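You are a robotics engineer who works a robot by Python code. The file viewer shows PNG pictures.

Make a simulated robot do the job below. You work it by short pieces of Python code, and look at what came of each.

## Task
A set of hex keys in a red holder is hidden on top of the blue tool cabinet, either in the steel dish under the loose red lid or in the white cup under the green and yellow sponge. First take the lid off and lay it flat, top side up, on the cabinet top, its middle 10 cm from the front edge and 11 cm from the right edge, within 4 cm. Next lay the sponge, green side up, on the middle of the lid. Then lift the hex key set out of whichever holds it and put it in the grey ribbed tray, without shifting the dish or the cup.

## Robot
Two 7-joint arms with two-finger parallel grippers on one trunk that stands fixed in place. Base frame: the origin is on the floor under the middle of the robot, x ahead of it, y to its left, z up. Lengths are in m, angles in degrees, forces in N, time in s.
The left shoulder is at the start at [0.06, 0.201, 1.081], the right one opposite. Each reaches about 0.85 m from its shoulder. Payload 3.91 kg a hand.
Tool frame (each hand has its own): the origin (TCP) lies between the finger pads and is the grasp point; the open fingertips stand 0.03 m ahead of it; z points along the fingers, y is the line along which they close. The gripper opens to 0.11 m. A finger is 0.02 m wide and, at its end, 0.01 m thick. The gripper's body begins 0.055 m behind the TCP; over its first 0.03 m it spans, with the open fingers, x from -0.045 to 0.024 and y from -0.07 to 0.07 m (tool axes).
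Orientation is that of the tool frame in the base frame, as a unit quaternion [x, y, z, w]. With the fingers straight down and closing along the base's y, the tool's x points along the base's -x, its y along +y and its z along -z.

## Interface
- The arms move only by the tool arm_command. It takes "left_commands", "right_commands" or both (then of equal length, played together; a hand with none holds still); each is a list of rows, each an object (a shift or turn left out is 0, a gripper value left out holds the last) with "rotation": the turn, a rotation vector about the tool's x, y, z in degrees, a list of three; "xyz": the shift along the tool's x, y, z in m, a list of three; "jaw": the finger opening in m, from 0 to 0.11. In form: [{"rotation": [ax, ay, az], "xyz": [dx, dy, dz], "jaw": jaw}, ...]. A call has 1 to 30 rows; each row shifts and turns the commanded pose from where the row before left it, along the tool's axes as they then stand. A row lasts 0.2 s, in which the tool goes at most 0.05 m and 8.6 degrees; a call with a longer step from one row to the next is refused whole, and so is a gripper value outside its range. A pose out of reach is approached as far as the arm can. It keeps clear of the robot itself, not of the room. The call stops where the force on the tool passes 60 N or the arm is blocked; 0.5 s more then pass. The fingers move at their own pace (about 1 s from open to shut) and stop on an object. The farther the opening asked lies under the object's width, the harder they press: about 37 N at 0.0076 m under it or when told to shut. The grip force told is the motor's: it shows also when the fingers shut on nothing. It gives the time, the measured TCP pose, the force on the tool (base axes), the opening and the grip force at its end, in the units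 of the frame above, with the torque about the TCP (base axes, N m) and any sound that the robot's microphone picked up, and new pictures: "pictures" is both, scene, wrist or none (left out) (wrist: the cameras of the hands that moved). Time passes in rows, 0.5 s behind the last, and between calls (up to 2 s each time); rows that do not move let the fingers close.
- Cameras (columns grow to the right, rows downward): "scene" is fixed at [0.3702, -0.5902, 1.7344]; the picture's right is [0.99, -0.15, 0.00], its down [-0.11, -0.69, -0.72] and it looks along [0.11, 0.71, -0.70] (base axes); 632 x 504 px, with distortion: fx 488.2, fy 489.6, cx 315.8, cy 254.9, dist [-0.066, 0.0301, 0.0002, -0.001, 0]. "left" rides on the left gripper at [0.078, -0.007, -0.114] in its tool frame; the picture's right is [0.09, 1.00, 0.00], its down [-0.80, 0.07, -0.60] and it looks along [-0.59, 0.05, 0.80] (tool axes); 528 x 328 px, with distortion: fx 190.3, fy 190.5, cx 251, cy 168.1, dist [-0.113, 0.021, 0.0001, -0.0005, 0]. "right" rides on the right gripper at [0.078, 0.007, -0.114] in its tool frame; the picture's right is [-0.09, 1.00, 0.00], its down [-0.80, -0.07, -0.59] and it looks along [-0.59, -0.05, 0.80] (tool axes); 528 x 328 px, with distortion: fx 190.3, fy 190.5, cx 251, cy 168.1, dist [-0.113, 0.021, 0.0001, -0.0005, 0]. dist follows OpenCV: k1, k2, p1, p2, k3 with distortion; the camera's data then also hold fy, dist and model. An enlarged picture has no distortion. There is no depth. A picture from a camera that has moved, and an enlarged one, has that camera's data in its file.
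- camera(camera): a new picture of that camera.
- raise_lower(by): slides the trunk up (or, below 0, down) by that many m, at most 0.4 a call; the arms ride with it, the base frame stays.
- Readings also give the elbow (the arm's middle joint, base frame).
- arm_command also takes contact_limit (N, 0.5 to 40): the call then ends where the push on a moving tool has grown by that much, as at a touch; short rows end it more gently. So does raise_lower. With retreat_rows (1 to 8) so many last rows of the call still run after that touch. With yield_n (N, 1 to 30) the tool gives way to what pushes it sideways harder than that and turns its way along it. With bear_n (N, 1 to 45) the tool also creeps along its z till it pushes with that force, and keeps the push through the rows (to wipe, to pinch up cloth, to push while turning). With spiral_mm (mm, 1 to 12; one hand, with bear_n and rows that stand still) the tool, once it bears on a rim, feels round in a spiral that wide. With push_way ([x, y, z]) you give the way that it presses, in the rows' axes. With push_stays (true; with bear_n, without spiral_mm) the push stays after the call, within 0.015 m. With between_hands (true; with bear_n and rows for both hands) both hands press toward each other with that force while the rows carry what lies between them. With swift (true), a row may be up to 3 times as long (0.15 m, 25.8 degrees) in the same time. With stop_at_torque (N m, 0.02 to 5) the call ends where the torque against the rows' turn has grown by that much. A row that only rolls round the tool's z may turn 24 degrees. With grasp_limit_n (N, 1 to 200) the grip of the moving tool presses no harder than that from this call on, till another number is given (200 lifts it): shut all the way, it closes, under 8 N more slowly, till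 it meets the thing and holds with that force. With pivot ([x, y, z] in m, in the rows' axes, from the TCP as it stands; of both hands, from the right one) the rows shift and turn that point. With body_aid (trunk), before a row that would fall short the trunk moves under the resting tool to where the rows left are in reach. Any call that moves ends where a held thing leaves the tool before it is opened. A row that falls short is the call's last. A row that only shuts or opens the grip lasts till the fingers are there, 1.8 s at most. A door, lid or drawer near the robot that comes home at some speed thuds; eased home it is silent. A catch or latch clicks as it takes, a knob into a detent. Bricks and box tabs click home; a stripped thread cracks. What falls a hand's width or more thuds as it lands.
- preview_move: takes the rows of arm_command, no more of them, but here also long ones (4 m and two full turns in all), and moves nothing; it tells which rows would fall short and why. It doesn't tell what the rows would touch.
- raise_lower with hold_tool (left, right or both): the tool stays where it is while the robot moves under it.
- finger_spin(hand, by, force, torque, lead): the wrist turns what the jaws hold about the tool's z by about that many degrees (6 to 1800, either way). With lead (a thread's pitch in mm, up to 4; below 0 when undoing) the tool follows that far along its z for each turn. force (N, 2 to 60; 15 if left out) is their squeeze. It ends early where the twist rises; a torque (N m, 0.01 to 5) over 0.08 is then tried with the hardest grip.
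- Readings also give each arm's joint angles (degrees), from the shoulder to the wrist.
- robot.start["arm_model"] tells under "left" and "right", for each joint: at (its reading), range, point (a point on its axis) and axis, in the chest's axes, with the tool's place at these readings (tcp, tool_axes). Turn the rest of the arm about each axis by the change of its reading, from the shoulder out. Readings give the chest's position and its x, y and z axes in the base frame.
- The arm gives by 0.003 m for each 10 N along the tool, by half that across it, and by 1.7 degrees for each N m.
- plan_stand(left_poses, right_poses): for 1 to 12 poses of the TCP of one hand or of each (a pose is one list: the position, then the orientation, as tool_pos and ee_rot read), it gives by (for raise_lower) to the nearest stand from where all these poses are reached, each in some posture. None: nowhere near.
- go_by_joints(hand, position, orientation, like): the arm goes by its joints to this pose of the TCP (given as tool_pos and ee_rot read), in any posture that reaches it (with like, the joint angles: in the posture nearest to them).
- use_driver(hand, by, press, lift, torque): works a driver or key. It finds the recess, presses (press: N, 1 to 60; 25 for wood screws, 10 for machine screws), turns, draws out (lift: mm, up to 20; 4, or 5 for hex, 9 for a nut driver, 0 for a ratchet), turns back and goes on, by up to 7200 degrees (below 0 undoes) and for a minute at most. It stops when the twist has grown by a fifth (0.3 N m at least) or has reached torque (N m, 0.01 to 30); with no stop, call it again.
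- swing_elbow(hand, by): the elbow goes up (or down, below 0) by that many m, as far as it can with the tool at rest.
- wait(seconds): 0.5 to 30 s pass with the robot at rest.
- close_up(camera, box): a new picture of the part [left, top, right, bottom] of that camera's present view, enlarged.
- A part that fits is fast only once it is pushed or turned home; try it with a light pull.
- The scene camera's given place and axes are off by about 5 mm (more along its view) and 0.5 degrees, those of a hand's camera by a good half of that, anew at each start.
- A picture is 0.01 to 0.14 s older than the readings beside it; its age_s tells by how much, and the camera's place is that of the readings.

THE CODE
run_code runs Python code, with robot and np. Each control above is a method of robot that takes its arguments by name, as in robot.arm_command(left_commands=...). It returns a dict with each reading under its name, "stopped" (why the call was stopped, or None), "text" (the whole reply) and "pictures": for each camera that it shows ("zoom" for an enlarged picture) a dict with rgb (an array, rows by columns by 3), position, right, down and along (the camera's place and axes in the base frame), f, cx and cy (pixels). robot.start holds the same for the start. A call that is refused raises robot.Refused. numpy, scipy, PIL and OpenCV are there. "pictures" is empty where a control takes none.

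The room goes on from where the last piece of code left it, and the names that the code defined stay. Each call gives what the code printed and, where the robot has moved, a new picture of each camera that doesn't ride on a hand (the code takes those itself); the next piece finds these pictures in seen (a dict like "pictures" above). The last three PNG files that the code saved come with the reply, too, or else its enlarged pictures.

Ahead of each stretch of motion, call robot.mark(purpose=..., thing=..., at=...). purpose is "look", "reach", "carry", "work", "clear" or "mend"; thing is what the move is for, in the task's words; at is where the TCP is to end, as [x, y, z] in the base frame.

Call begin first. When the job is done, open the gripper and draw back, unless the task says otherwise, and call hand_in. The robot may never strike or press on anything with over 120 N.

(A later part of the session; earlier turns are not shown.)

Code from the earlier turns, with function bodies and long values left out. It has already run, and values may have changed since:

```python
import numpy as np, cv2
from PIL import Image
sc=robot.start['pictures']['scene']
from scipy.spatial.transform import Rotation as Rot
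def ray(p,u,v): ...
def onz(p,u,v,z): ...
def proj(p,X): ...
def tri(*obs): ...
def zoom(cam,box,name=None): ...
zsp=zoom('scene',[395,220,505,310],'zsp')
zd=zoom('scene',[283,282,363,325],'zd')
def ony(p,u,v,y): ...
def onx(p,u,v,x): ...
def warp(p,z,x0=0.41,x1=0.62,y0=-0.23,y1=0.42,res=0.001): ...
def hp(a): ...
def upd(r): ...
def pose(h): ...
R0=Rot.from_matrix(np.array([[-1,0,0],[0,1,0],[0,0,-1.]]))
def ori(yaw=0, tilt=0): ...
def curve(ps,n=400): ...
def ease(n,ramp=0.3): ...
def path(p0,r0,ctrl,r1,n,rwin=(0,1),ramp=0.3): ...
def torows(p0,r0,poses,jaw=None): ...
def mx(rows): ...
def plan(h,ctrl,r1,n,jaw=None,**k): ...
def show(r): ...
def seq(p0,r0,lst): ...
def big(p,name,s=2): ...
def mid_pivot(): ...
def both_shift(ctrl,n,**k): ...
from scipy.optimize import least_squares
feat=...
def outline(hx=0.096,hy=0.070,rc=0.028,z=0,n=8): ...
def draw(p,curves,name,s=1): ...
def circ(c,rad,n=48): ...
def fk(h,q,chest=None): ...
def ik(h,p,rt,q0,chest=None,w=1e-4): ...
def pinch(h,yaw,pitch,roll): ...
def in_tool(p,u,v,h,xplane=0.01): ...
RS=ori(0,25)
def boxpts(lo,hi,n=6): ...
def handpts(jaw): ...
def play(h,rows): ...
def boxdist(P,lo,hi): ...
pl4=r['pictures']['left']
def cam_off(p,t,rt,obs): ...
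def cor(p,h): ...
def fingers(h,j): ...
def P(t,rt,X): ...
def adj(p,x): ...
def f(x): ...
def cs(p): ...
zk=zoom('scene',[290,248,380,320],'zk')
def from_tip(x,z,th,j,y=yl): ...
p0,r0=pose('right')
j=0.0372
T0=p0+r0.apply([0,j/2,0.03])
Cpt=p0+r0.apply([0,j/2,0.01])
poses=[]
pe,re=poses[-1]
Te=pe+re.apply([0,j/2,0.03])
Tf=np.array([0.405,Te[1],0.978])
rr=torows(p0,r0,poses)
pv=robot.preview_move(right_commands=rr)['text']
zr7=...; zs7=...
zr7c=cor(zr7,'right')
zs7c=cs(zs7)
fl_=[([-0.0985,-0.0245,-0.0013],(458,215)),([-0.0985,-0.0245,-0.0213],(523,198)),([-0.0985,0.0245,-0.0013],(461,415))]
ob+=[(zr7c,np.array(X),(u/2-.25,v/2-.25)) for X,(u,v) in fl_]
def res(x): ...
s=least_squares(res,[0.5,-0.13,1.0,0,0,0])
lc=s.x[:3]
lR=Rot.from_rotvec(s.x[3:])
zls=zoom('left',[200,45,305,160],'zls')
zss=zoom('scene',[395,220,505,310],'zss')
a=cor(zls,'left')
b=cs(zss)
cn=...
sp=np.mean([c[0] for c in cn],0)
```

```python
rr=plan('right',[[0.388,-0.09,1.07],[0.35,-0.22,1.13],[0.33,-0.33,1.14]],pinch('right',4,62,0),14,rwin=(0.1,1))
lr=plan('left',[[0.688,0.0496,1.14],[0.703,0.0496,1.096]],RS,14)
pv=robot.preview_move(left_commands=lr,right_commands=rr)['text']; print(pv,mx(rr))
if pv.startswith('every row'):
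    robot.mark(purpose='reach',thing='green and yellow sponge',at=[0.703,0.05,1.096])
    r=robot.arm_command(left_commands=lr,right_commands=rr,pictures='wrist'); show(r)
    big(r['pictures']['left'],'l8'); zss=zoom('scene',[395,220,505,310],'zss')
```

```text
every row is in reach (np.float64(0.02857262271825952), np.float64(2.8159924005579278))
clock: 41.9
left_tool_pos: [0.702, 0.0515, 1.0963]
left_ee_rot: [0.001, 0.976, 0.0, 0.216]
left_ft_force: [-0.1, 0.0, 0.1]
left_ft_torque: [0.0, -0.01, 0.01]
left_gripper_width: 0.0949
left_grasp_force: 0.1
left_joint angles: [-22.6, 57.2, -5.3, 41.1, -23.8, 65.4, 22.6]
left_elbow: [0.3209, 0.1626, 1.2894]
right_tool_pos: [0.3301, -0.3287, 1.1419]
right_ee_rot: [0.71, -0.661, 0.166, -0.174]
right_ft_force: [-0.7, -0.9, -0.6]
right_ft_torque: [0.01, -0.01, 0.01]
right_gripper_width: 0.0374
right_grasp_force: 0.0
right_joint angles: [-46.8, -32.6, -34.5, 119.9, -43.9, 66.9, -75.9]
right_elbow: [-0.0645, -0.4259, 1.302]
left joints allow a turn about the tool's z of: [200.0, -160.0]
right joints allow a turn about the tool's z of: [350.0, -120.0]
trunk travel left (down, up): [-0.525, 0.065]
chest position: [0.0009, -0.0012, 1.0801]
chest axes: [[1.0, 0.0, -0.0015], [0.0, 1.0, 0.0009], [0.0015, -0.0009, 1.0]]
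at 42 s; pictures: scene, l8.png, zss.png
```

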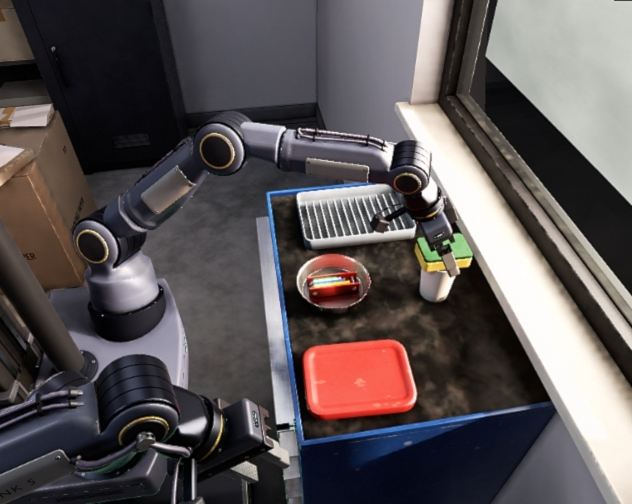

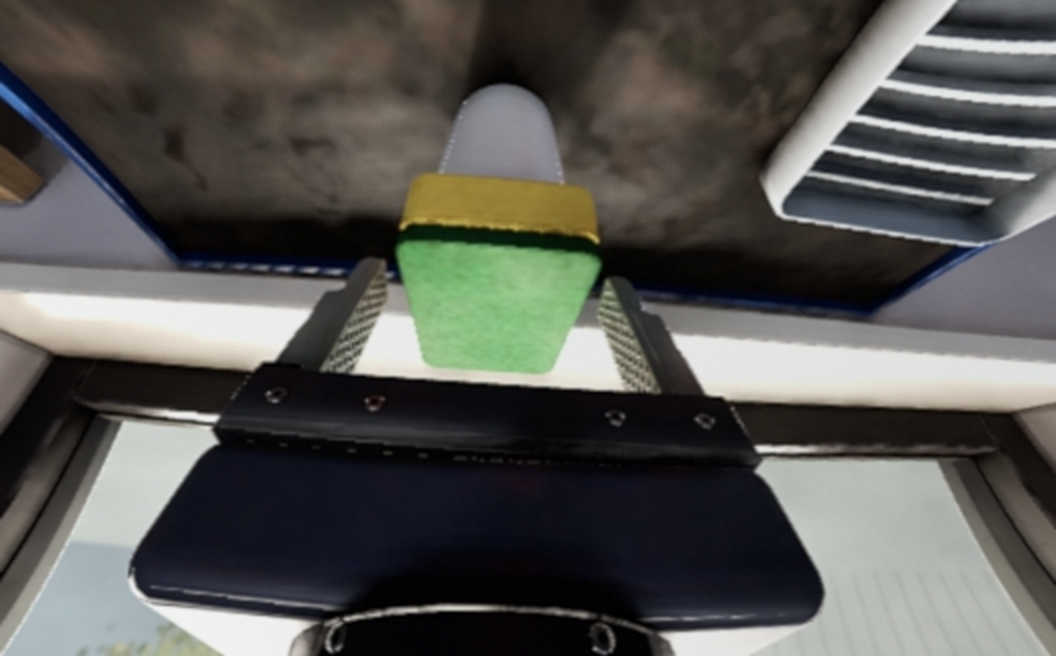

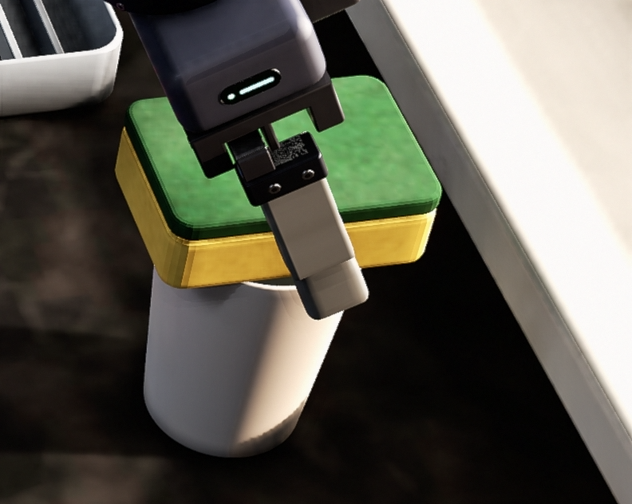

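```python
r=robot.arm_command(left_commands=[{'jaw':0.0}],grasp_limit_n=14); upd(r)
print(r['left_gripper_width'],r['left_grasp_force'],r['left_ft_force'],r['stopped'])
if 0.045<r['left_gripper_width']<0.07:
    RS2=Rot.from_euler('z',-2,degrees=True)*RS
    lr=plan('left',[[0.70,0.05,1.145],[0.60,-0.05,1.14],[0.499,-0.134,1.09],[0.499,-0.134,1.028]],RS2,17)
    pv=robot.preview_move(left_commands=lr)['text']; print(pv,mx(lr))
    if pv.startswith('every row'):
        robot.mark(purpose='carry',thing='green and yellow sponge',at=[0.499,-0.134,1.016])
        r=robot.arm_command(left_commands=lr,pictures='wrist'); show(r)
        big(r['pictures']['left'],'l9'); zs9=zoom('scene',[262,290,432,430],'zs9')
```

```text
0.0396 8.0 [-1.3, 0.1, 1.1] None
at 48 s; pictures: scene
```

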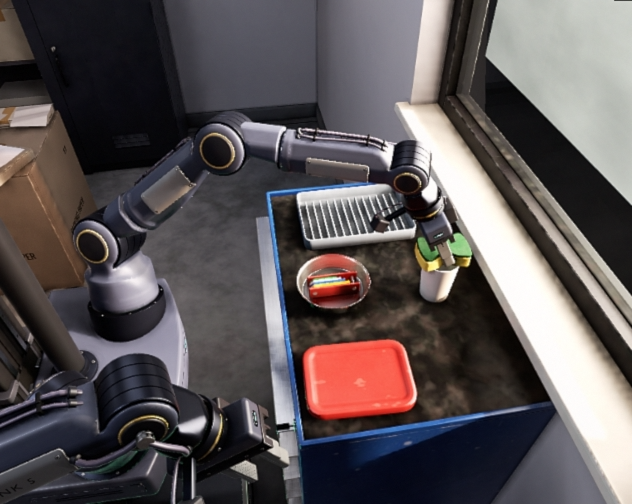

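```python
print(r['text'])
p=robot.camera(camera='left')['pictures']['left']; big(p,'l8'); zss=zoom('scene',[395,220,505,310],'zss')
```

```text
clock: 47.8
left_tool_pos: [0.7023, 0.052, 1.0958]
left_ee_rot: [0.002, 0.976, -0.001, 0.217]
left_ft_force: [-1.3, 0.1, 1.1]
left_mean force: [0.02, -0.01, 0.23]
left_ft_torque: [0.01, -0.01, 0.01]
left_gripper_width: 0.0396
left_grasp_force: 8.0
left_joint angles: [-22.5, 57.2, -5.3, 41.2, -23.7, 65.2, 22.5]
left_elbow: [0.3209, 0.1626, 1.2894]
right_tool_pos: [0.3298, -0.3282, 1.1419]
right_ee_rot: [0.71, -0.661, 0.166, -0.174]
right_ft_force: [0.1, 0.8, 0.9]
right_mean force: [0.0, 0.04, -0.03]
right_ft_torque: [0.04, 0.0, 0.0]
right_gripper_width: 0.0374
right_grasp_force: 0.0
right_joint angles: [-46.7, -32.6, -34.4, 120.0, -43.9, 66.9, -75.8]
right_elbow: [-0.0645, -0.4259, 1.302]
left joints allow a turn about the tool's z of: [200.0, -160.0]
trunk travel left (down, up): [-0.525, 0.065]
chest position: [0.0009, -0.0012, 1.0801]
chest axes: [[1.0, 0.0, -0.0015], [0.0, 1.0, 0.0009], [0.0015, -0.0009, 1.0]]
at 48 s; pictures: l8.png, zss.png
```

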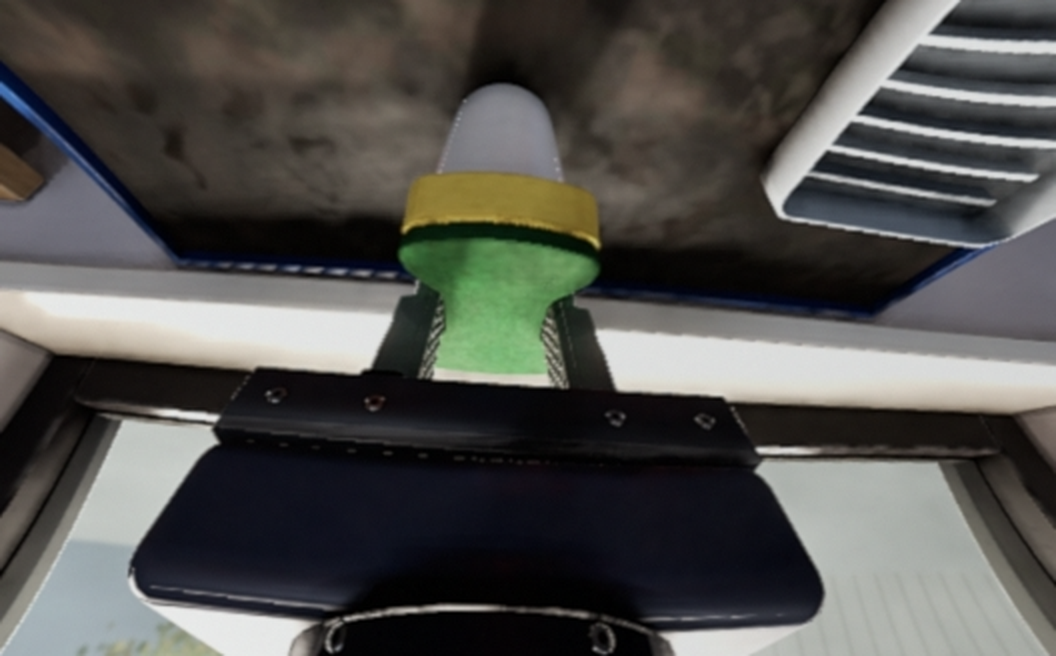

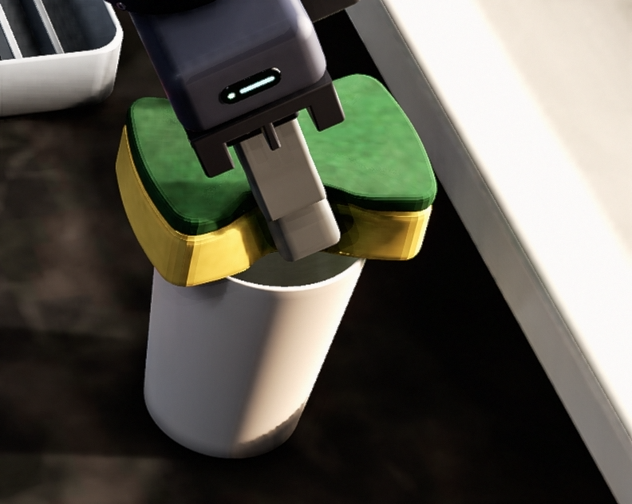

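```python
RS2=Rot.from_euler('z',-2,degrees=True)*RS
lr=plan('left',[[0.70,0.05,1.145],[0.60,-0.05,1.14],[0.499,-0.134,1.09],[0.499,-0.134,1.028]],RS2,17)
pv=robot.preview_move(left_commands=lr)['text']; print(pv,mx(lr))
if pv.startswith('every row'):
    robot.mark(purpose='carry',thing='green and yellow sponge',at=[0.499,-0.134,1.016])
    r=robot.arm_command(left_commands=lr,pictures='wrist'); show(r)
    pl9=r['pictures']['left']; big(pl9,'l9'); zs9=zoom('scene',[262,290,432,430],'zs9')
```

```text
every row is in reach (np.float64(0.02827470594011545), np.float64(0.13951211416934373))
clock: 52.0
left_tool_pos: [0.5, -0.1363, 1.0276]
left_ee_rot: [0.016, 0.976, -0.006, 0.218]
left_ft_force: [0.6, 0.8, -0.4]
left_ft_torque: [-0.02, -0.03, 0.01]
left_gripper_width: 0.0329
left_grasp_force: 11.3
left_joint angles: [-51.0, 51.5, -9.1, 79.1, -32.0, 48.7, 60.4]
left_elbow: [0.2258, 0.0788, 1.3505]
right_tool_pos: [0.3298, -0.3283, 1.1419]
right_ee_rot: [0.71, -0.661, 0.166, -0.174]
right_ft_force: [0.3, -0.4, -0.6]
right_ft_torque: [0.02, 0.01, -0.01]
right_gripper_width: 0.0374
right_grasp_force: 0.1
right_joint angles: [-46.8, -32.5, -34.6, 120.1, -43.9, 66.7, -75.8]
right_elbow: [-0.0627, -0.4218, 1.3059]
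left joints allow a turn about the tool's z of: [250.0, -170.0]
trunk travel left (down, up): [-0.525, 0.065]
chest position: [0.0004, -0.0018, 1.0811]
chest axes: [[1.0, 0.0, -0.001], [0.0, 1.0, 0.0013], [0.001, -0.0013, 1.0]]
at 52 s; pictures: scene, l9.png, zs9.png
```

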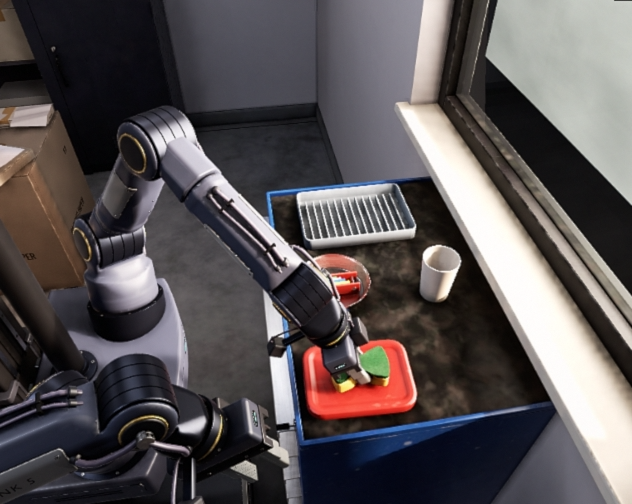

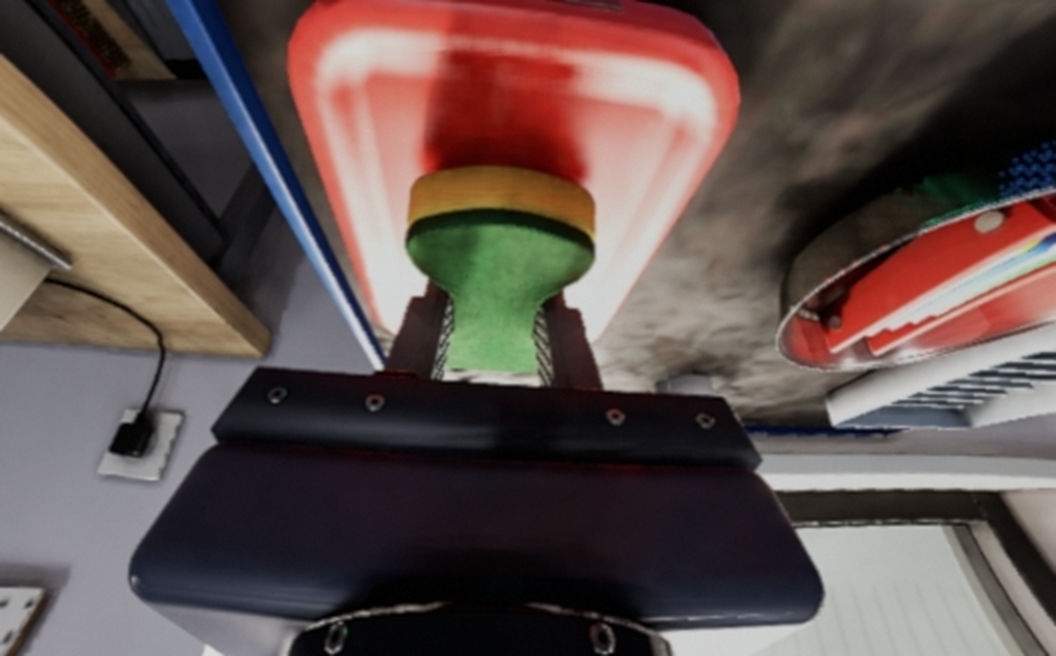

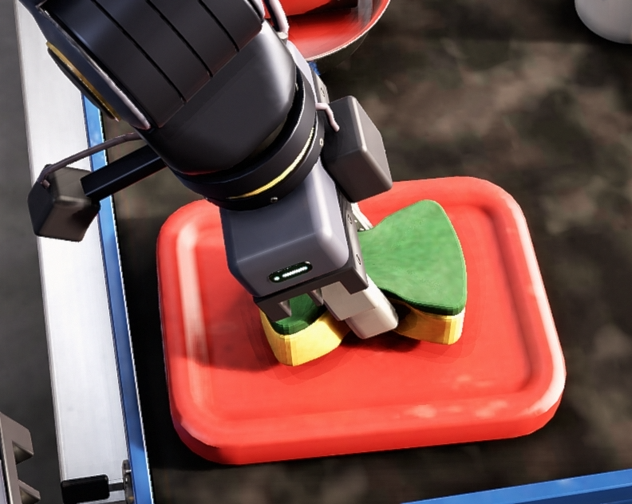

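```python
p0,r0=pose('left')
lr=plan('left',[p0+[0,0.001,-0.012]],r0,4)
r=robot.arm_command(left_commands=lr,contact_limit=2.5,pictures='wrist'); upd(r)
print(r['stopped'],r['left_tool_pos'],r['left_ft_force'])
b=cs(zk)
A=onz(b,137,349,0.960); B=onz(b,487,308,0.960); print(A,B)
a1=ony(b,133,281,A[1]); b1=ony(b,489,240,B[1]); print(a1,b1)
print(onz(b,119,201,a1[2]),onz(b,467,160,b1[2]))
a=cor(pl9,'left')
print('rivet',tri((a,990/2,222/2),(b,175,317)),tri((a,835/2,323/2),(b,451,284)))
print('tray',[onz(cs(seen['scene']),*uv,0.989) for uv in [(296,193),(398,183),(416,228),(305,241)]])
zs9=zoom('scene',[300,335,420,425],'zs9')
```

```text
stopped in row 4 (left hand): the force on the tool changed by as much as was asked; the commanded pose now lies on the row's line, as far along as the tool got [0.501, -0.1354, 1.0191] [-0.4, -0.4, 0.9]
[0.4494 0.0751 0.96  ] [0.5554 0.0746 0.96  ]
[0.4488 0.0751 0.9903] [0.5544 0.0746 0.9903]
[0.4491 0.1074 0.9903] [0.5548 0.1076 0.9903]
rivet (array([0.4602, 0.0605, 0.9875]), [0.0015, 0.0015]) (array([0.5409, 0.0604, 0.9875]), [0.0012, 0.0012])
tray [array([0.461 , 0.3986, 0.989 ]), array([0.7257, 0.3988, 0.989 ]), array([0.7196, 0.2215, 0.989 ]), array([0.4597, 0.2184, 0.989 ])]
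at 53 s; pictures: scene, zs9.png
```

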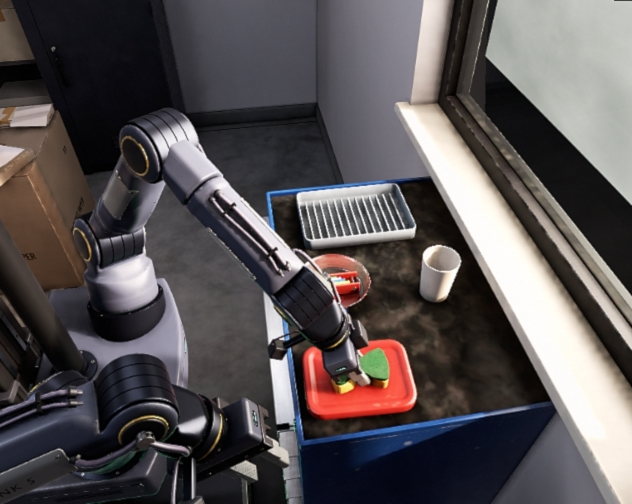

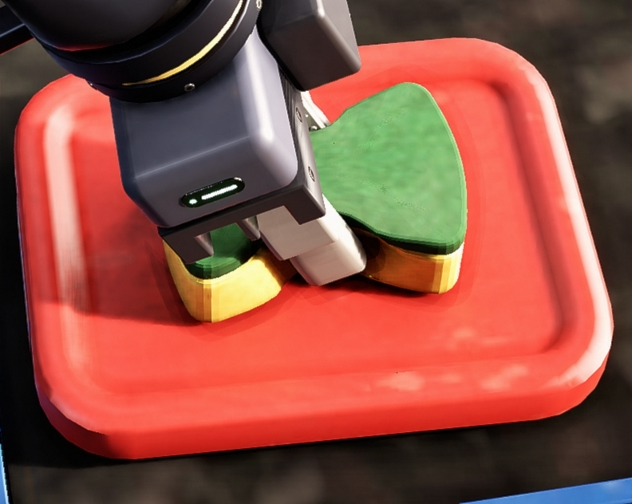

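```python
robot.mark(purpose='clear',thing='green and yellow sponge',at=[0.495,-0.13,1.08])
r=robot.arm_command(left_commands=[{'jaw':0.085}]); upd(r); print(r['left_gripper_width'])
if r['left_gripper_width']>0.075:
    p0,r0=pose('left')
    lr=plan('left',[p0+[-0.005,0,0.075],[0.50,-0.04,1.115],[0.502,0.08,1.11],[0.502,0.08,1.07]],R0,14,rwin=(0.15,0.9),jaw=[None]*6+[0.066]*8)
    pv=robot.preview_move(left_commands=lr)['text']; print(pv,mx(lr))
    if pv.startswith('every row'):
        robot.mark(purpose='reach',thing='hex key set',at=[0.502,0.08,1.0])
        r=robot.arm_command(left_commands=lr,pictures='wrist'); show(r)
        pl10=r['pictures']['left']; big(pl10,'l10'); zlk=zoom('left',[170,75,330,200],'zlk'); zs10=zoom('scene',[270,240,440,430],'zs10')
```

```text
0.0847
every row is in reach (np.float64(0.028827164376677775), np.float64(3.237804018157986))
clock: 57.7
left_tool_pos: [0.5007, 0.0823, 1.069]
left_ee_rot: [0.001, 1.0, -0.001, -0.001]
left_ft_force: [0.0, 0.7, 0.3]
left_ft_torque: [0.02, 0.01, 0.01]
left_gripper_width: 0.0654
left_grasp_force: 0.0
left_joint angles: [-25.5, 35.0, -5.4, 80.9, -16.2, 72.2, 27.0]
left_elbow: [0.238, 0.2172, 1.3698]
right_tool_pos: [0.329, -0.3278, 1.1409]
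right_ee_rot: [0.71, -0.661, 0.166, -0.174]
right_ft_force: [0.1, 0.5, -0.5]
right_ft_torque: [0.03, -0.04, -0.05]
right_gripper_width: 0.0374
right_grasp_force: 0.0
right_joint angles: [-46.8, -32.6, -34.6, 120.1, -43.9, 66.7, -75.8]
right_elbow: [-0.0644, -0.4222, 1.3048]
left joints allow a turn about the tool's z of: [220.0, -200.0]
trunk travel left (down, up): [-0.526, 0.064]
chest position: [0.0006, -0.0013, 1.0811]
chest axes: [[1.0, 0.0, -0.0012], [0.0, 1.0, 0.0008], [0.0012, -0.0008, 1.0]]
at 58 s; pictures: scene, l10.png, zlk.png, zs10.png
```

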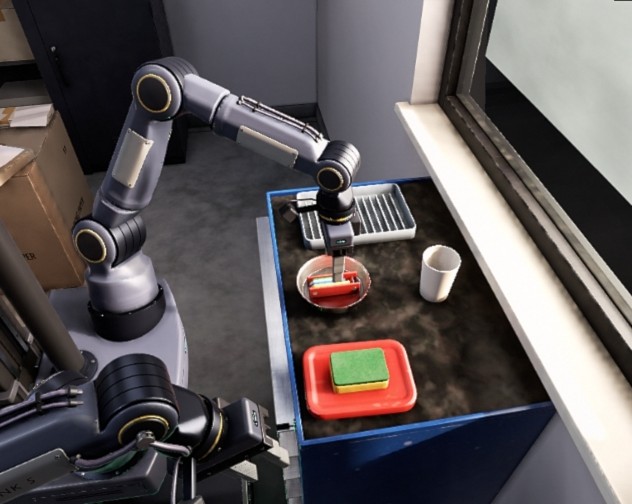

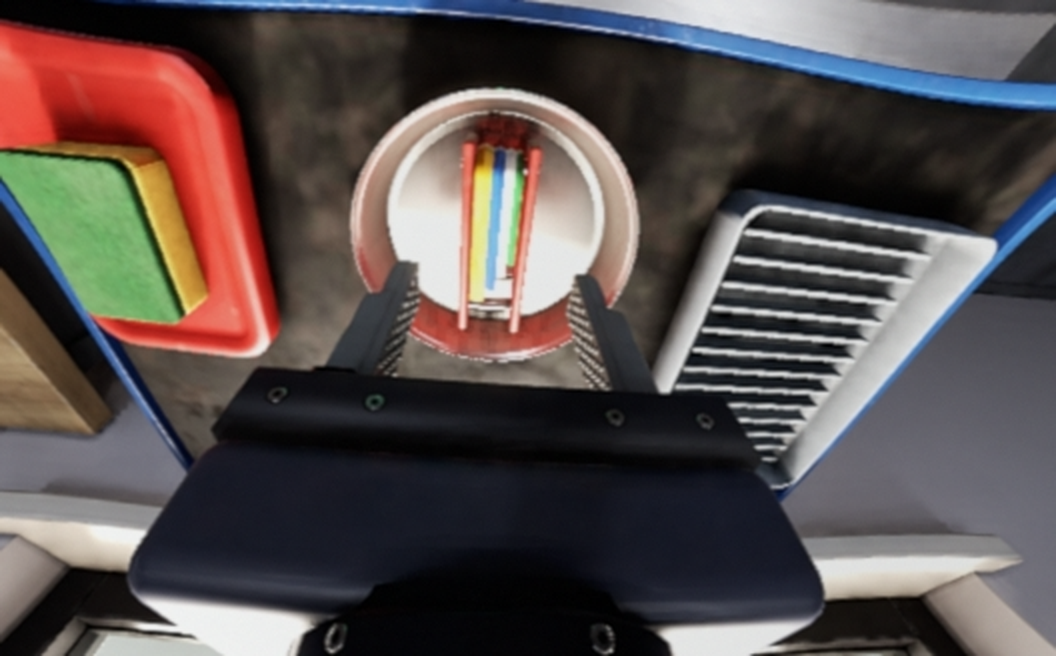

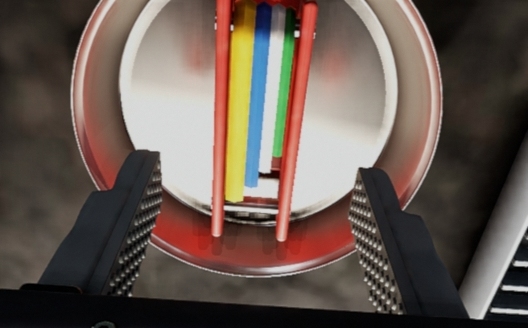

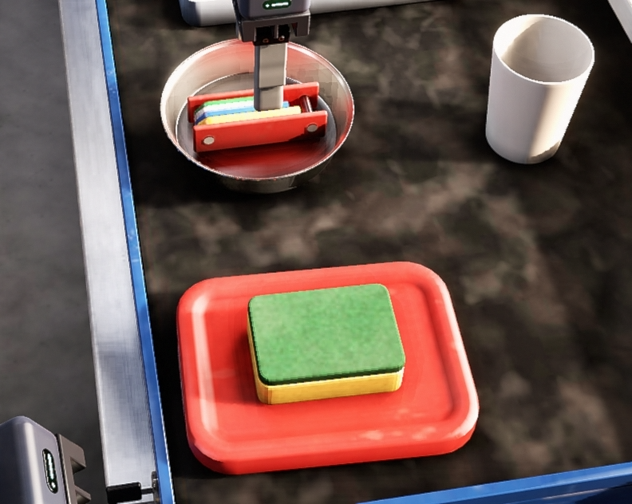

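```python
a=cor(pl10,'left'); b=cs(zk)
print('cam vs tcp',pose('left')[1].inv().apply(pl10['position']-pose('left')[0]))
K=[tri((a,u/2-.25,v/2-.25),(b,*w)) for (u,v),w in [((470,144),(135,280)),((463,329),(487,240)),((536,151),(121,202)),((514,333),(465,163))]]
for k in K: print(k)
print('centre',np.mean([k[0] for k in K],0))
zt3=zoom('scene',[290,170,425,260],'zt3'); zlt3=zoom('left',[320,80,510,255],'zlt3')
```

```text
cam vs tcp [ 0.0785 -0.0085 -0.1135]
(array([0.4484, 0.064 , 1.0031]), [0.0004, 0.0004])
(array([0.5505, 0.0643, 1.0014]), [0.0006, 0.0006])
(array([0.4484, 0.0931, 1.0051]), [0.0004, 0.0004])
(array([0.5503, 0.0945, 1.0023]), [0.0008, 0.0008])
centre [0.4994 0.079  1.003 ]
at 58 s; pictures: zt3.png, zlt3.png
```

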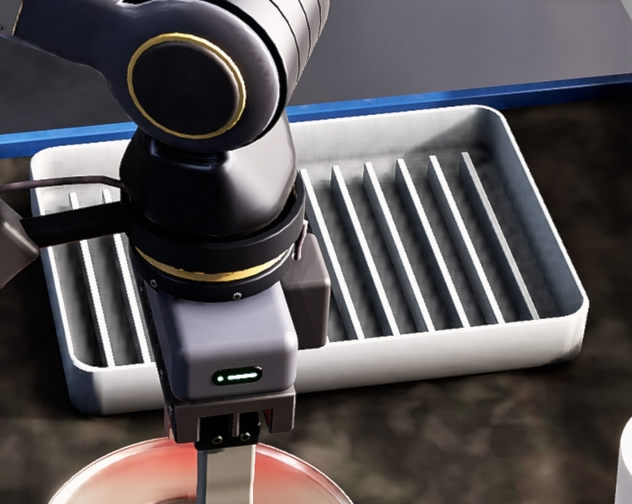

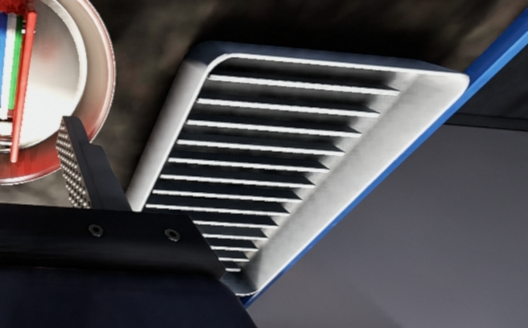

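```python
a=cor(zlt3,'left'); b=cs(zt3)
print('ribs',tri((a,400,92),(b,73,193)),tri((a,378,115),(b,105,189)),tri((a,241,270),(b,466,153)))
print('rim',tri((a,213,58),(b,76,364)),tri((a,467,77),(b,35,154)))
lr=plan('left',[[0.498,0.079,1.04],[0.497,0.079,1.010]],R0,6)
r=robot.arm_command(left_commands=lr); upd(r); print(r['stopped'],r['left_tool_pos'],r['left_ft_force'])
if r['stopped'] is None and np.linalg.norm(r['left_ft_force'])<3:
    r=robot.arm_command(left_commands=[{'jaw':0.0}],grasp_limit_n=30,pictures='wrist'); show(r)
    big(r['pictures']['left'],'l11'); zs11=zoom('scene',[285,235,385,320],'zs11')
```

```text
ribs (array([0.4854, 0.3951, 0.9578]), [0.0019, 0.0019]) (array([0.501 , 0.3783, 0.9704]), [0.0028, 0.0028]) (array([0.7002, 0.3775, 0.9725]), [0.0012, 0.0012])
rim (array([0.4593, 0.1906, 1.0203]), [0.0003, 0.0003]) (array([0.4703, 0.4426, 0.9521]), [0.0016, 0.0016])
None [0.4991, 0.079, 1.0116] [-0.1, -0.6, -0.5]
clock: 60.9
left_tool_pos: [0.4981, 0.0766, 1.0111]
left_ee_rot: [0.001, 1.0, 0.0, 0.0]
left_ft_force: [0.2, 0.2, 0.2]
left_mean force: [-0.02, 0.19, 0.27]
left_ft_torque: [-0.02, 0.01, 0.04]
left_gripper_width: 0.0357
left_grasp_force: 28.7
left_joint angles: [-24.4, 38.6, -6.1, 86.8, -17.1, 62.5, 28.4]
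left_elbow: [0.2521, 0.2142, 1.359]
right_tool_pos: [0.329, -0.3278, 1.1409]
right_ee_rot: [0.71, -0.661, 0.166, -0.174]
right_ft_force: [0.0, -0.3, -0.6]
right_mean force: [0.09, 0.02, -0.03]
right_ft_torque: [-0.03, 0.04, -0.04]
right_gripper_width: 0.0374
right_grasp_force: 0.1
right_joint angles: [-46.7, -32.6, -34.6, 120.1, -43.9, 66.7, -75.8]
right_elbow: [-0.0644, -0.4222, 1.3048]
left joints allow a turn about the tool's z of: [220.0, -200.0]
trunk travel left (down, up): [-0.526, 0.064]
chest position: [0.0007, -0.0013, 1.0811]
chest axes: [[1.0, 0.0, -0.0013], [0.0, 1.0, 0.0008], [0.0013, -0.0008, 1.0]]
at 61 s; pictures: scene, l11.png, zs11.png
```

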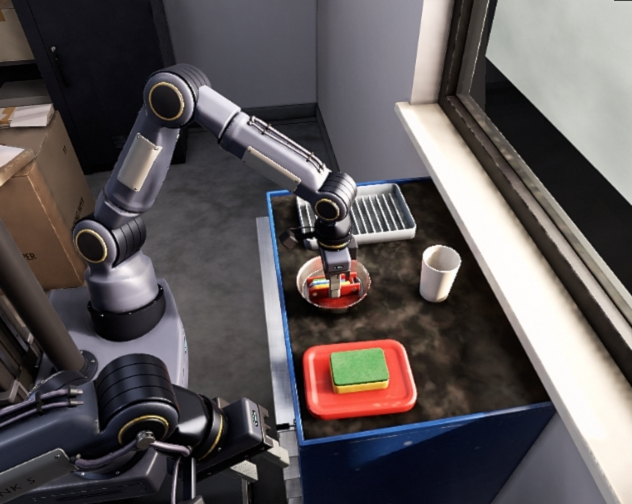

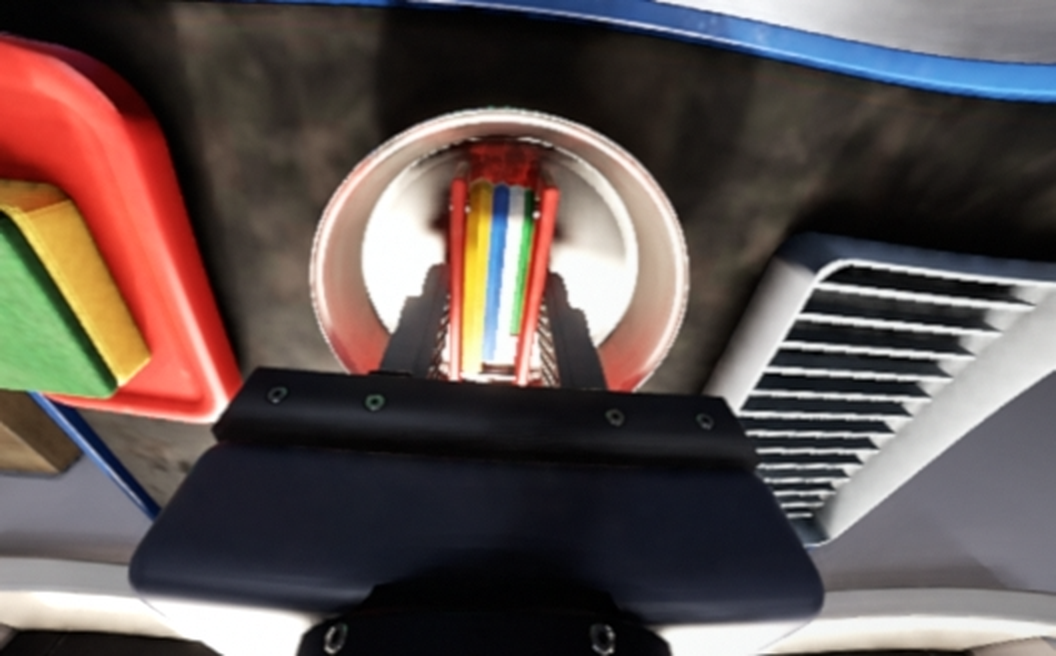

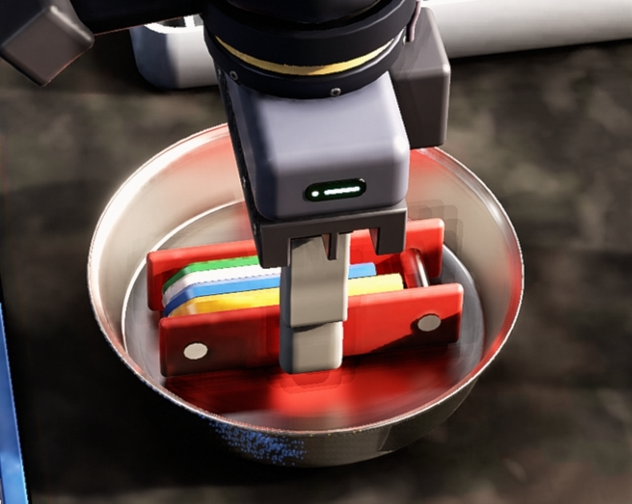

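```python
p0,r0=pose('left')
lr=plan('left',[p0+[0,0,0.075],[0.54,0.19,1.09],[0.587,0.309,1.085],[0.587,0.309,1.03]],R0,17)
pv=robot.preview_move(left_commands=lr)['text']; print(pv,mx(lr))
if pv.startswith('every row'):
    robot.mark(purpose='carry',thing='hex key set',at=[0.587,0.309,1.01])
    r=robot.arm_command(left_commands=lr,pictures='wrist'); show(r)
    pl12=r['pictures']['left']; big(pl12,'l12'); zs12=zoom('scene',[285,170,465,320],'zs12')
```

```text
every row is in reach (np.float64(0.026517316040655395), np.float64(0.0091))
clock: 65.2
left_tool_pos: [0.5851, 0.3113, 1.03]
left_ee_rot: [0.0, 1.0, 0.0, -0.001]
left_ft_force: [-0.3, -0.5, -2.0]
left_ft_torque: [0.0, 0.01, 0.01]
left_gripper_width: 0.0357
left_grasp_force: 28.2
left_joint angles: [0.8, 41.4, -9.0, 62.3, -14.5, 74.5, -3.7]
left_elbow: [0.2828, 0.2913, 1.3206]
right_tool_pos: [0.3302, -0.3266, 1.1414]
right_ee_rot: [0.711, -0.661, 0.166, -0.173]
right_ft_force: [0.0, 0.3, -0.3]
right_ft_torque: [0.03, 0.01, 0.02]
right_gripper_width: 0.0374
right_grasp_force: 0.2
right_joint angles: [-46.7, -32.6, -34.5, 120.2, -43.9, 66.7, -75.8]
right_elbow: [-0.0661, -0.4256, 1.3041]
left joints allow a turn about the tool's z of: [180.0, -200.0]
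trunk travel left (down, up): [-0.526, 0.064]
chest position: [0.0019, -0.0007, 1.0815]
chest axes: [[1.0, 0.0, -0.0016], [0.0, 1.0, 0.0002], [0.0016, -0.0002, 1.0]]
at 65 s; pictures: scene, l12.png, zs12.png
```

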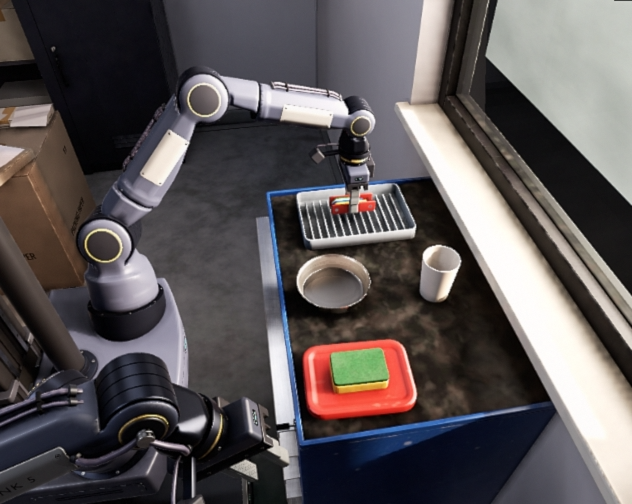

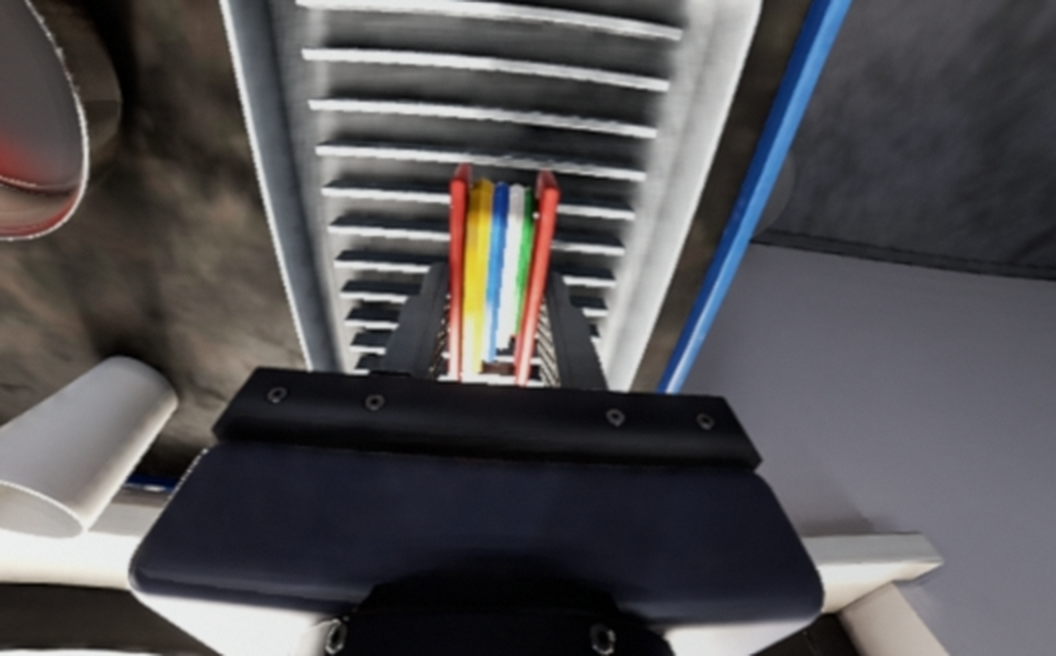

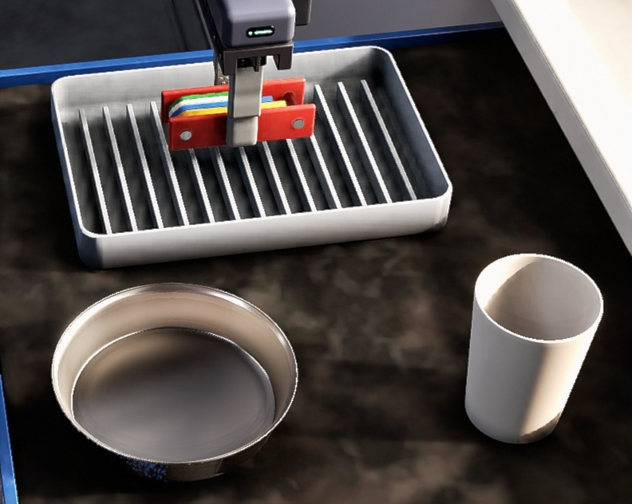

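```python
rows=[{'xyz':[0,0,d]} for d in (0.005,0.005,0.004,0.003,0.003,0.003,0.003,0.003,0.003)]
r=robot.arm_command(left_commands=rows,contact_limit=3.5); upd(r)
print(r['stopped'],r['left_tool_pos'],r['left_ft_force'],r['left_ft_torque'])
zs13=zoom('scene',[315,175,395,240],'zs13')
```

```text
stopped in row 6 (left hand): the force on the tool changed by as much as was asked; the commanded pose now lies on the row's line, as far along as the tool got [0.5862, 0.31, 1.0126] [0.2, 0.7, -1.0] [-0.03, -0.03, 0.02]
at 67 s; pictures: scene, zs13.png
```

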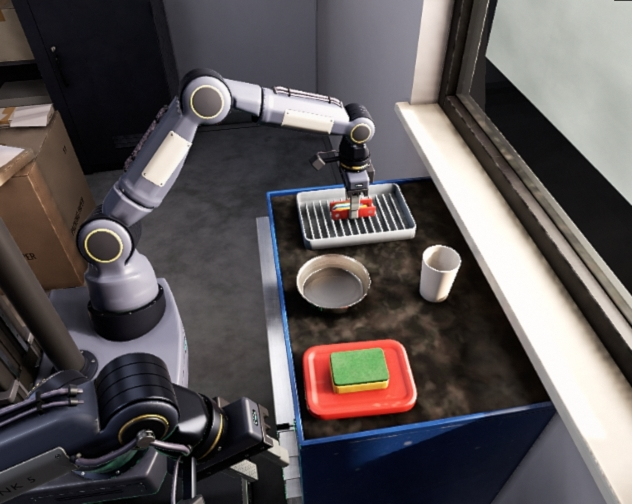

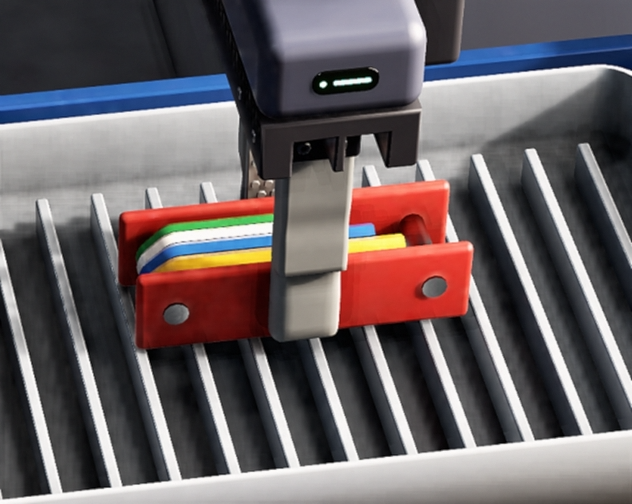

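```python
robot.mark(purpose='clear',thing='hex key set',at=[0.48,0.33,1.18])
r=robot.arm_command(left_commands=[{'jaw':0.07}]); upd(r); print(r['left_gripper_width'])
if r['left_gripper_width']>0.06:
    p0,r0=pose('left')
    lr=plan('left',[p0+[0,0,0.11],[0.48,0.33,1.18]],R0,10,jaw=[None]*4+[0.1]*6)
    r=robot.arm_command(left_commands=lr,pictures='wrist'); show(r)
    big(r['pictures']['left'],'l14')
zE=zoom('scene',[260,160,580,460],'zE'); zE2=zoom('scene',[285,325,435,450],'zE2')
```

```text
0.0694
clock: 70.3
left_tool_pos: [0.478, 0.3304, 1.1788]
left_ee_rot: [-0.001, 1.0, -0.001, 0.0]
left_ft_force: [-0.8, -0.2, 1.3]
left_ft_torque: [-0.01, 0.01, 0.02]
left_gripper_width: 0.0994
left_grasp_force: 0.1
left_joint angles: [-4.3, 18.4, -9.5, 70.1, -17.0, 89.8, -4.9]
left_elbow: [0.1695, 0.3038, 1.3832]
right_tool_pos: [0.3302, -0.3265, 1.1414]
right_ee_rot: [0.71, -0.662, 0.165, -0.174]
right_ft_force: [-0.5, -0.2, -0.6]
right_ft_torque: [-0.01, -0.03, -0.02]
right_gripper_width: 0.0374
right_grasp_force: 0.0
right_joint angles: [-46.8, -32.5, -34.7, 120.1, -43.9, 66.7, -75.9]
right_elbow: [-0.0618, -0.4226, 1.307]
left joints allow a turn about the tool's z of: [170.0, -230.0]
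trunk travel left (down, up): [-0.526, 0.064]
chest position: [0.0002, -0.0004, 1.0807]
chest axes: [[1.0, 0.0, -0.001], [0.0, 1.0, 0.0003], [0.001, -0.0003, 1.0]]
at 70 s; pictures: scene, l14.png, zE.png, zE2.png
```

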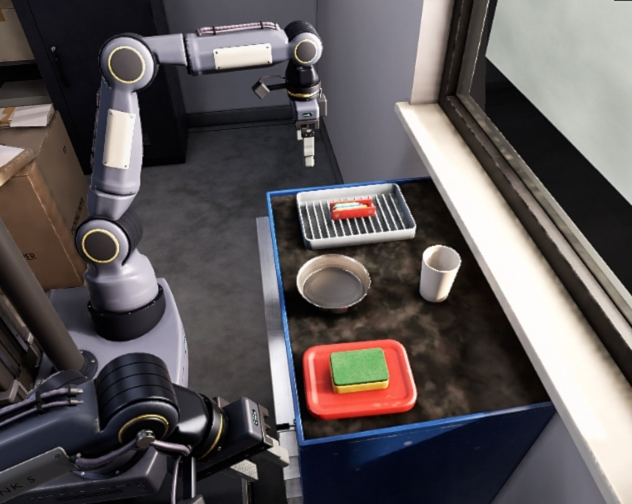

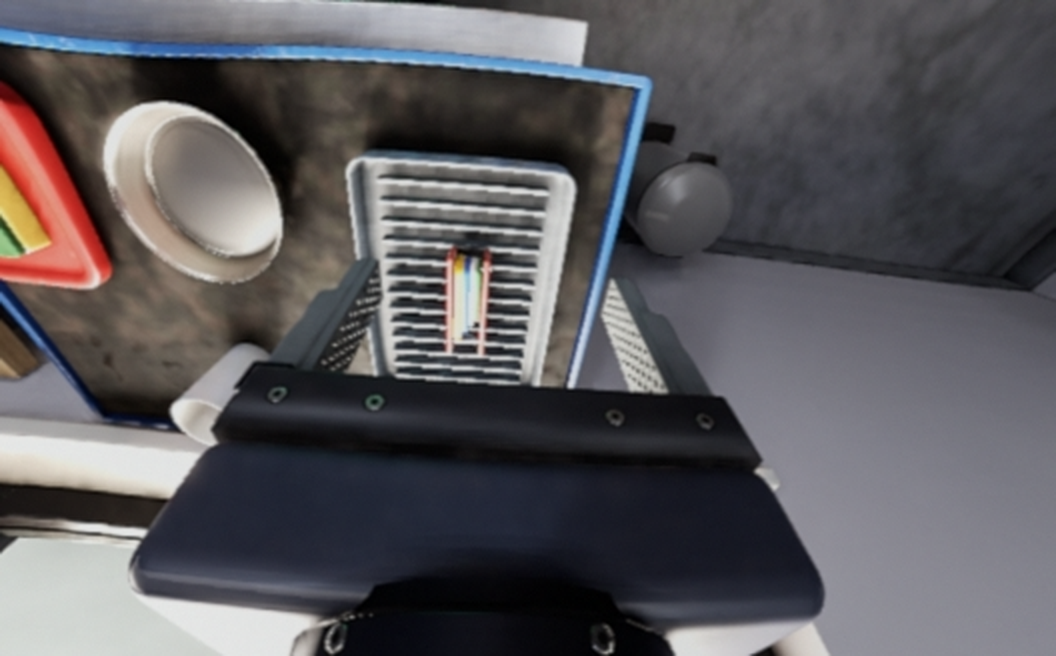

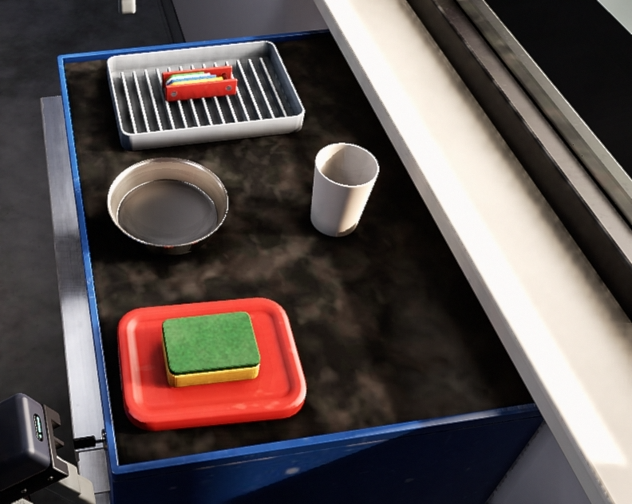

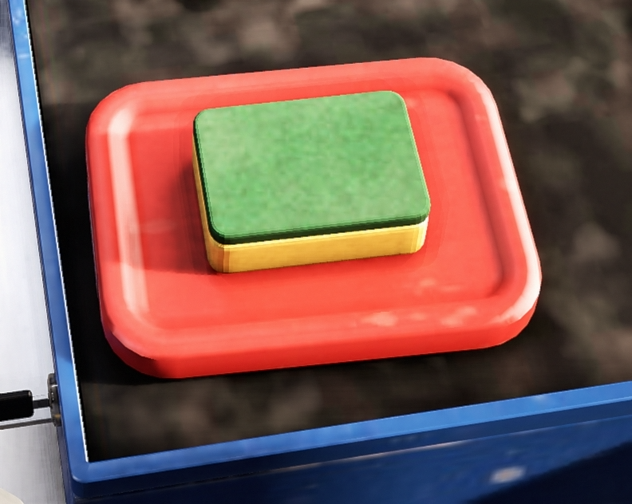

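```python
b=cs(zE2)
corner=onz(b,73,482,0.967); print('corner',corner)
lidp=np.array([onz(b,*uv,0.982) for uv in [(91,220),(527,215),(280,69),(335,343)]])
lcx=(lidp[0,0]+lidp[1,0])/2; lcy=(lidp[2,1]+lidp[3,1])/2
print(lidp,'from front',lcx-corner[0],'from right',lcy-corner[1])
spc=np.mean([onz(b,*uv,1.013) for uv in [(193,108),(402,89),(433,215),(213,239)]],0); print('sponge off lid centre',spc[:2]-[lcx,lcy])
zd9=zoom('scene',[283,282,363,325],'zd9'); zsp9=zoom('scene',[395,220,505,310])
Image.fromarray(np.hstack([zd['rgb'],zd9['rgb']])).save('zd9.png')
Image.fromarray(((zsp['rgb'].astype(int)+zsp9['rgb'])//2).astype(np.uint8)).save('cupcmp.png')
print('dish rim then/now',onz(zd,400,289,0.997),onz(zd,460,285,0.997))
```

```text
corner [ 0.3889 -0.239   0.967 ]
[[ 0.4111 -0.1301  0.982 ]
 [ 0.601  -0.1573  0.982 ]
 [ 0.5094 -0.0641  0.982 ]
 [ 0.5042 -0.2037  0.982 ]] from front 0.11711635735349812 from right 0.10511298165327426
sponge off lid centre [ 0.0009 -0.001 ]
dish rim then/now [0.4961 0.0046 0.997 ] [0.511  0.0036 0.997 ]
at 70 s; pictures: zd9.png, cupcmp.png
```

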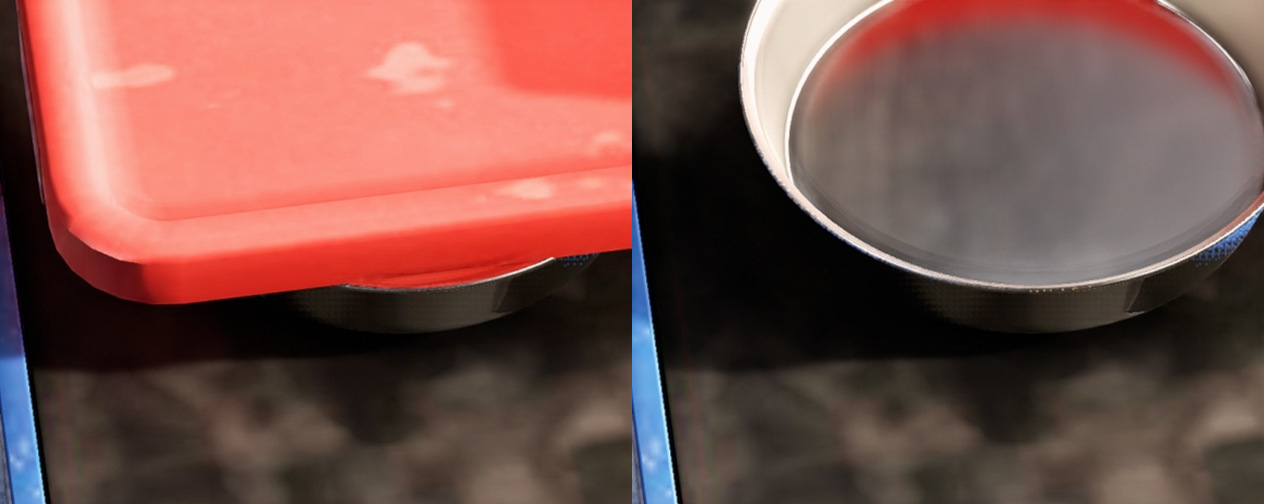

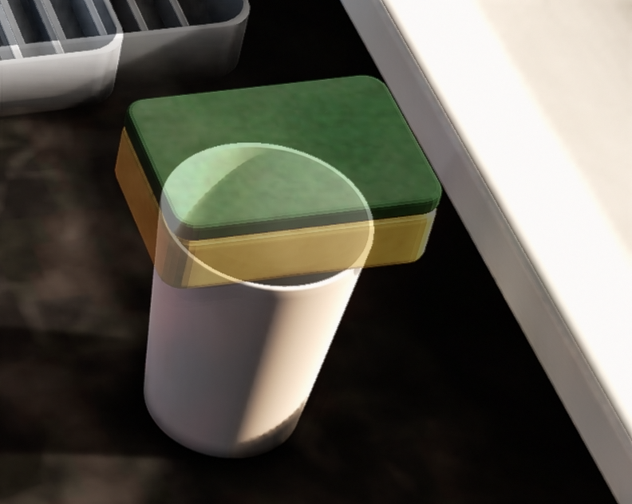

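Request:
hand_in()

```text
Handed in.
```

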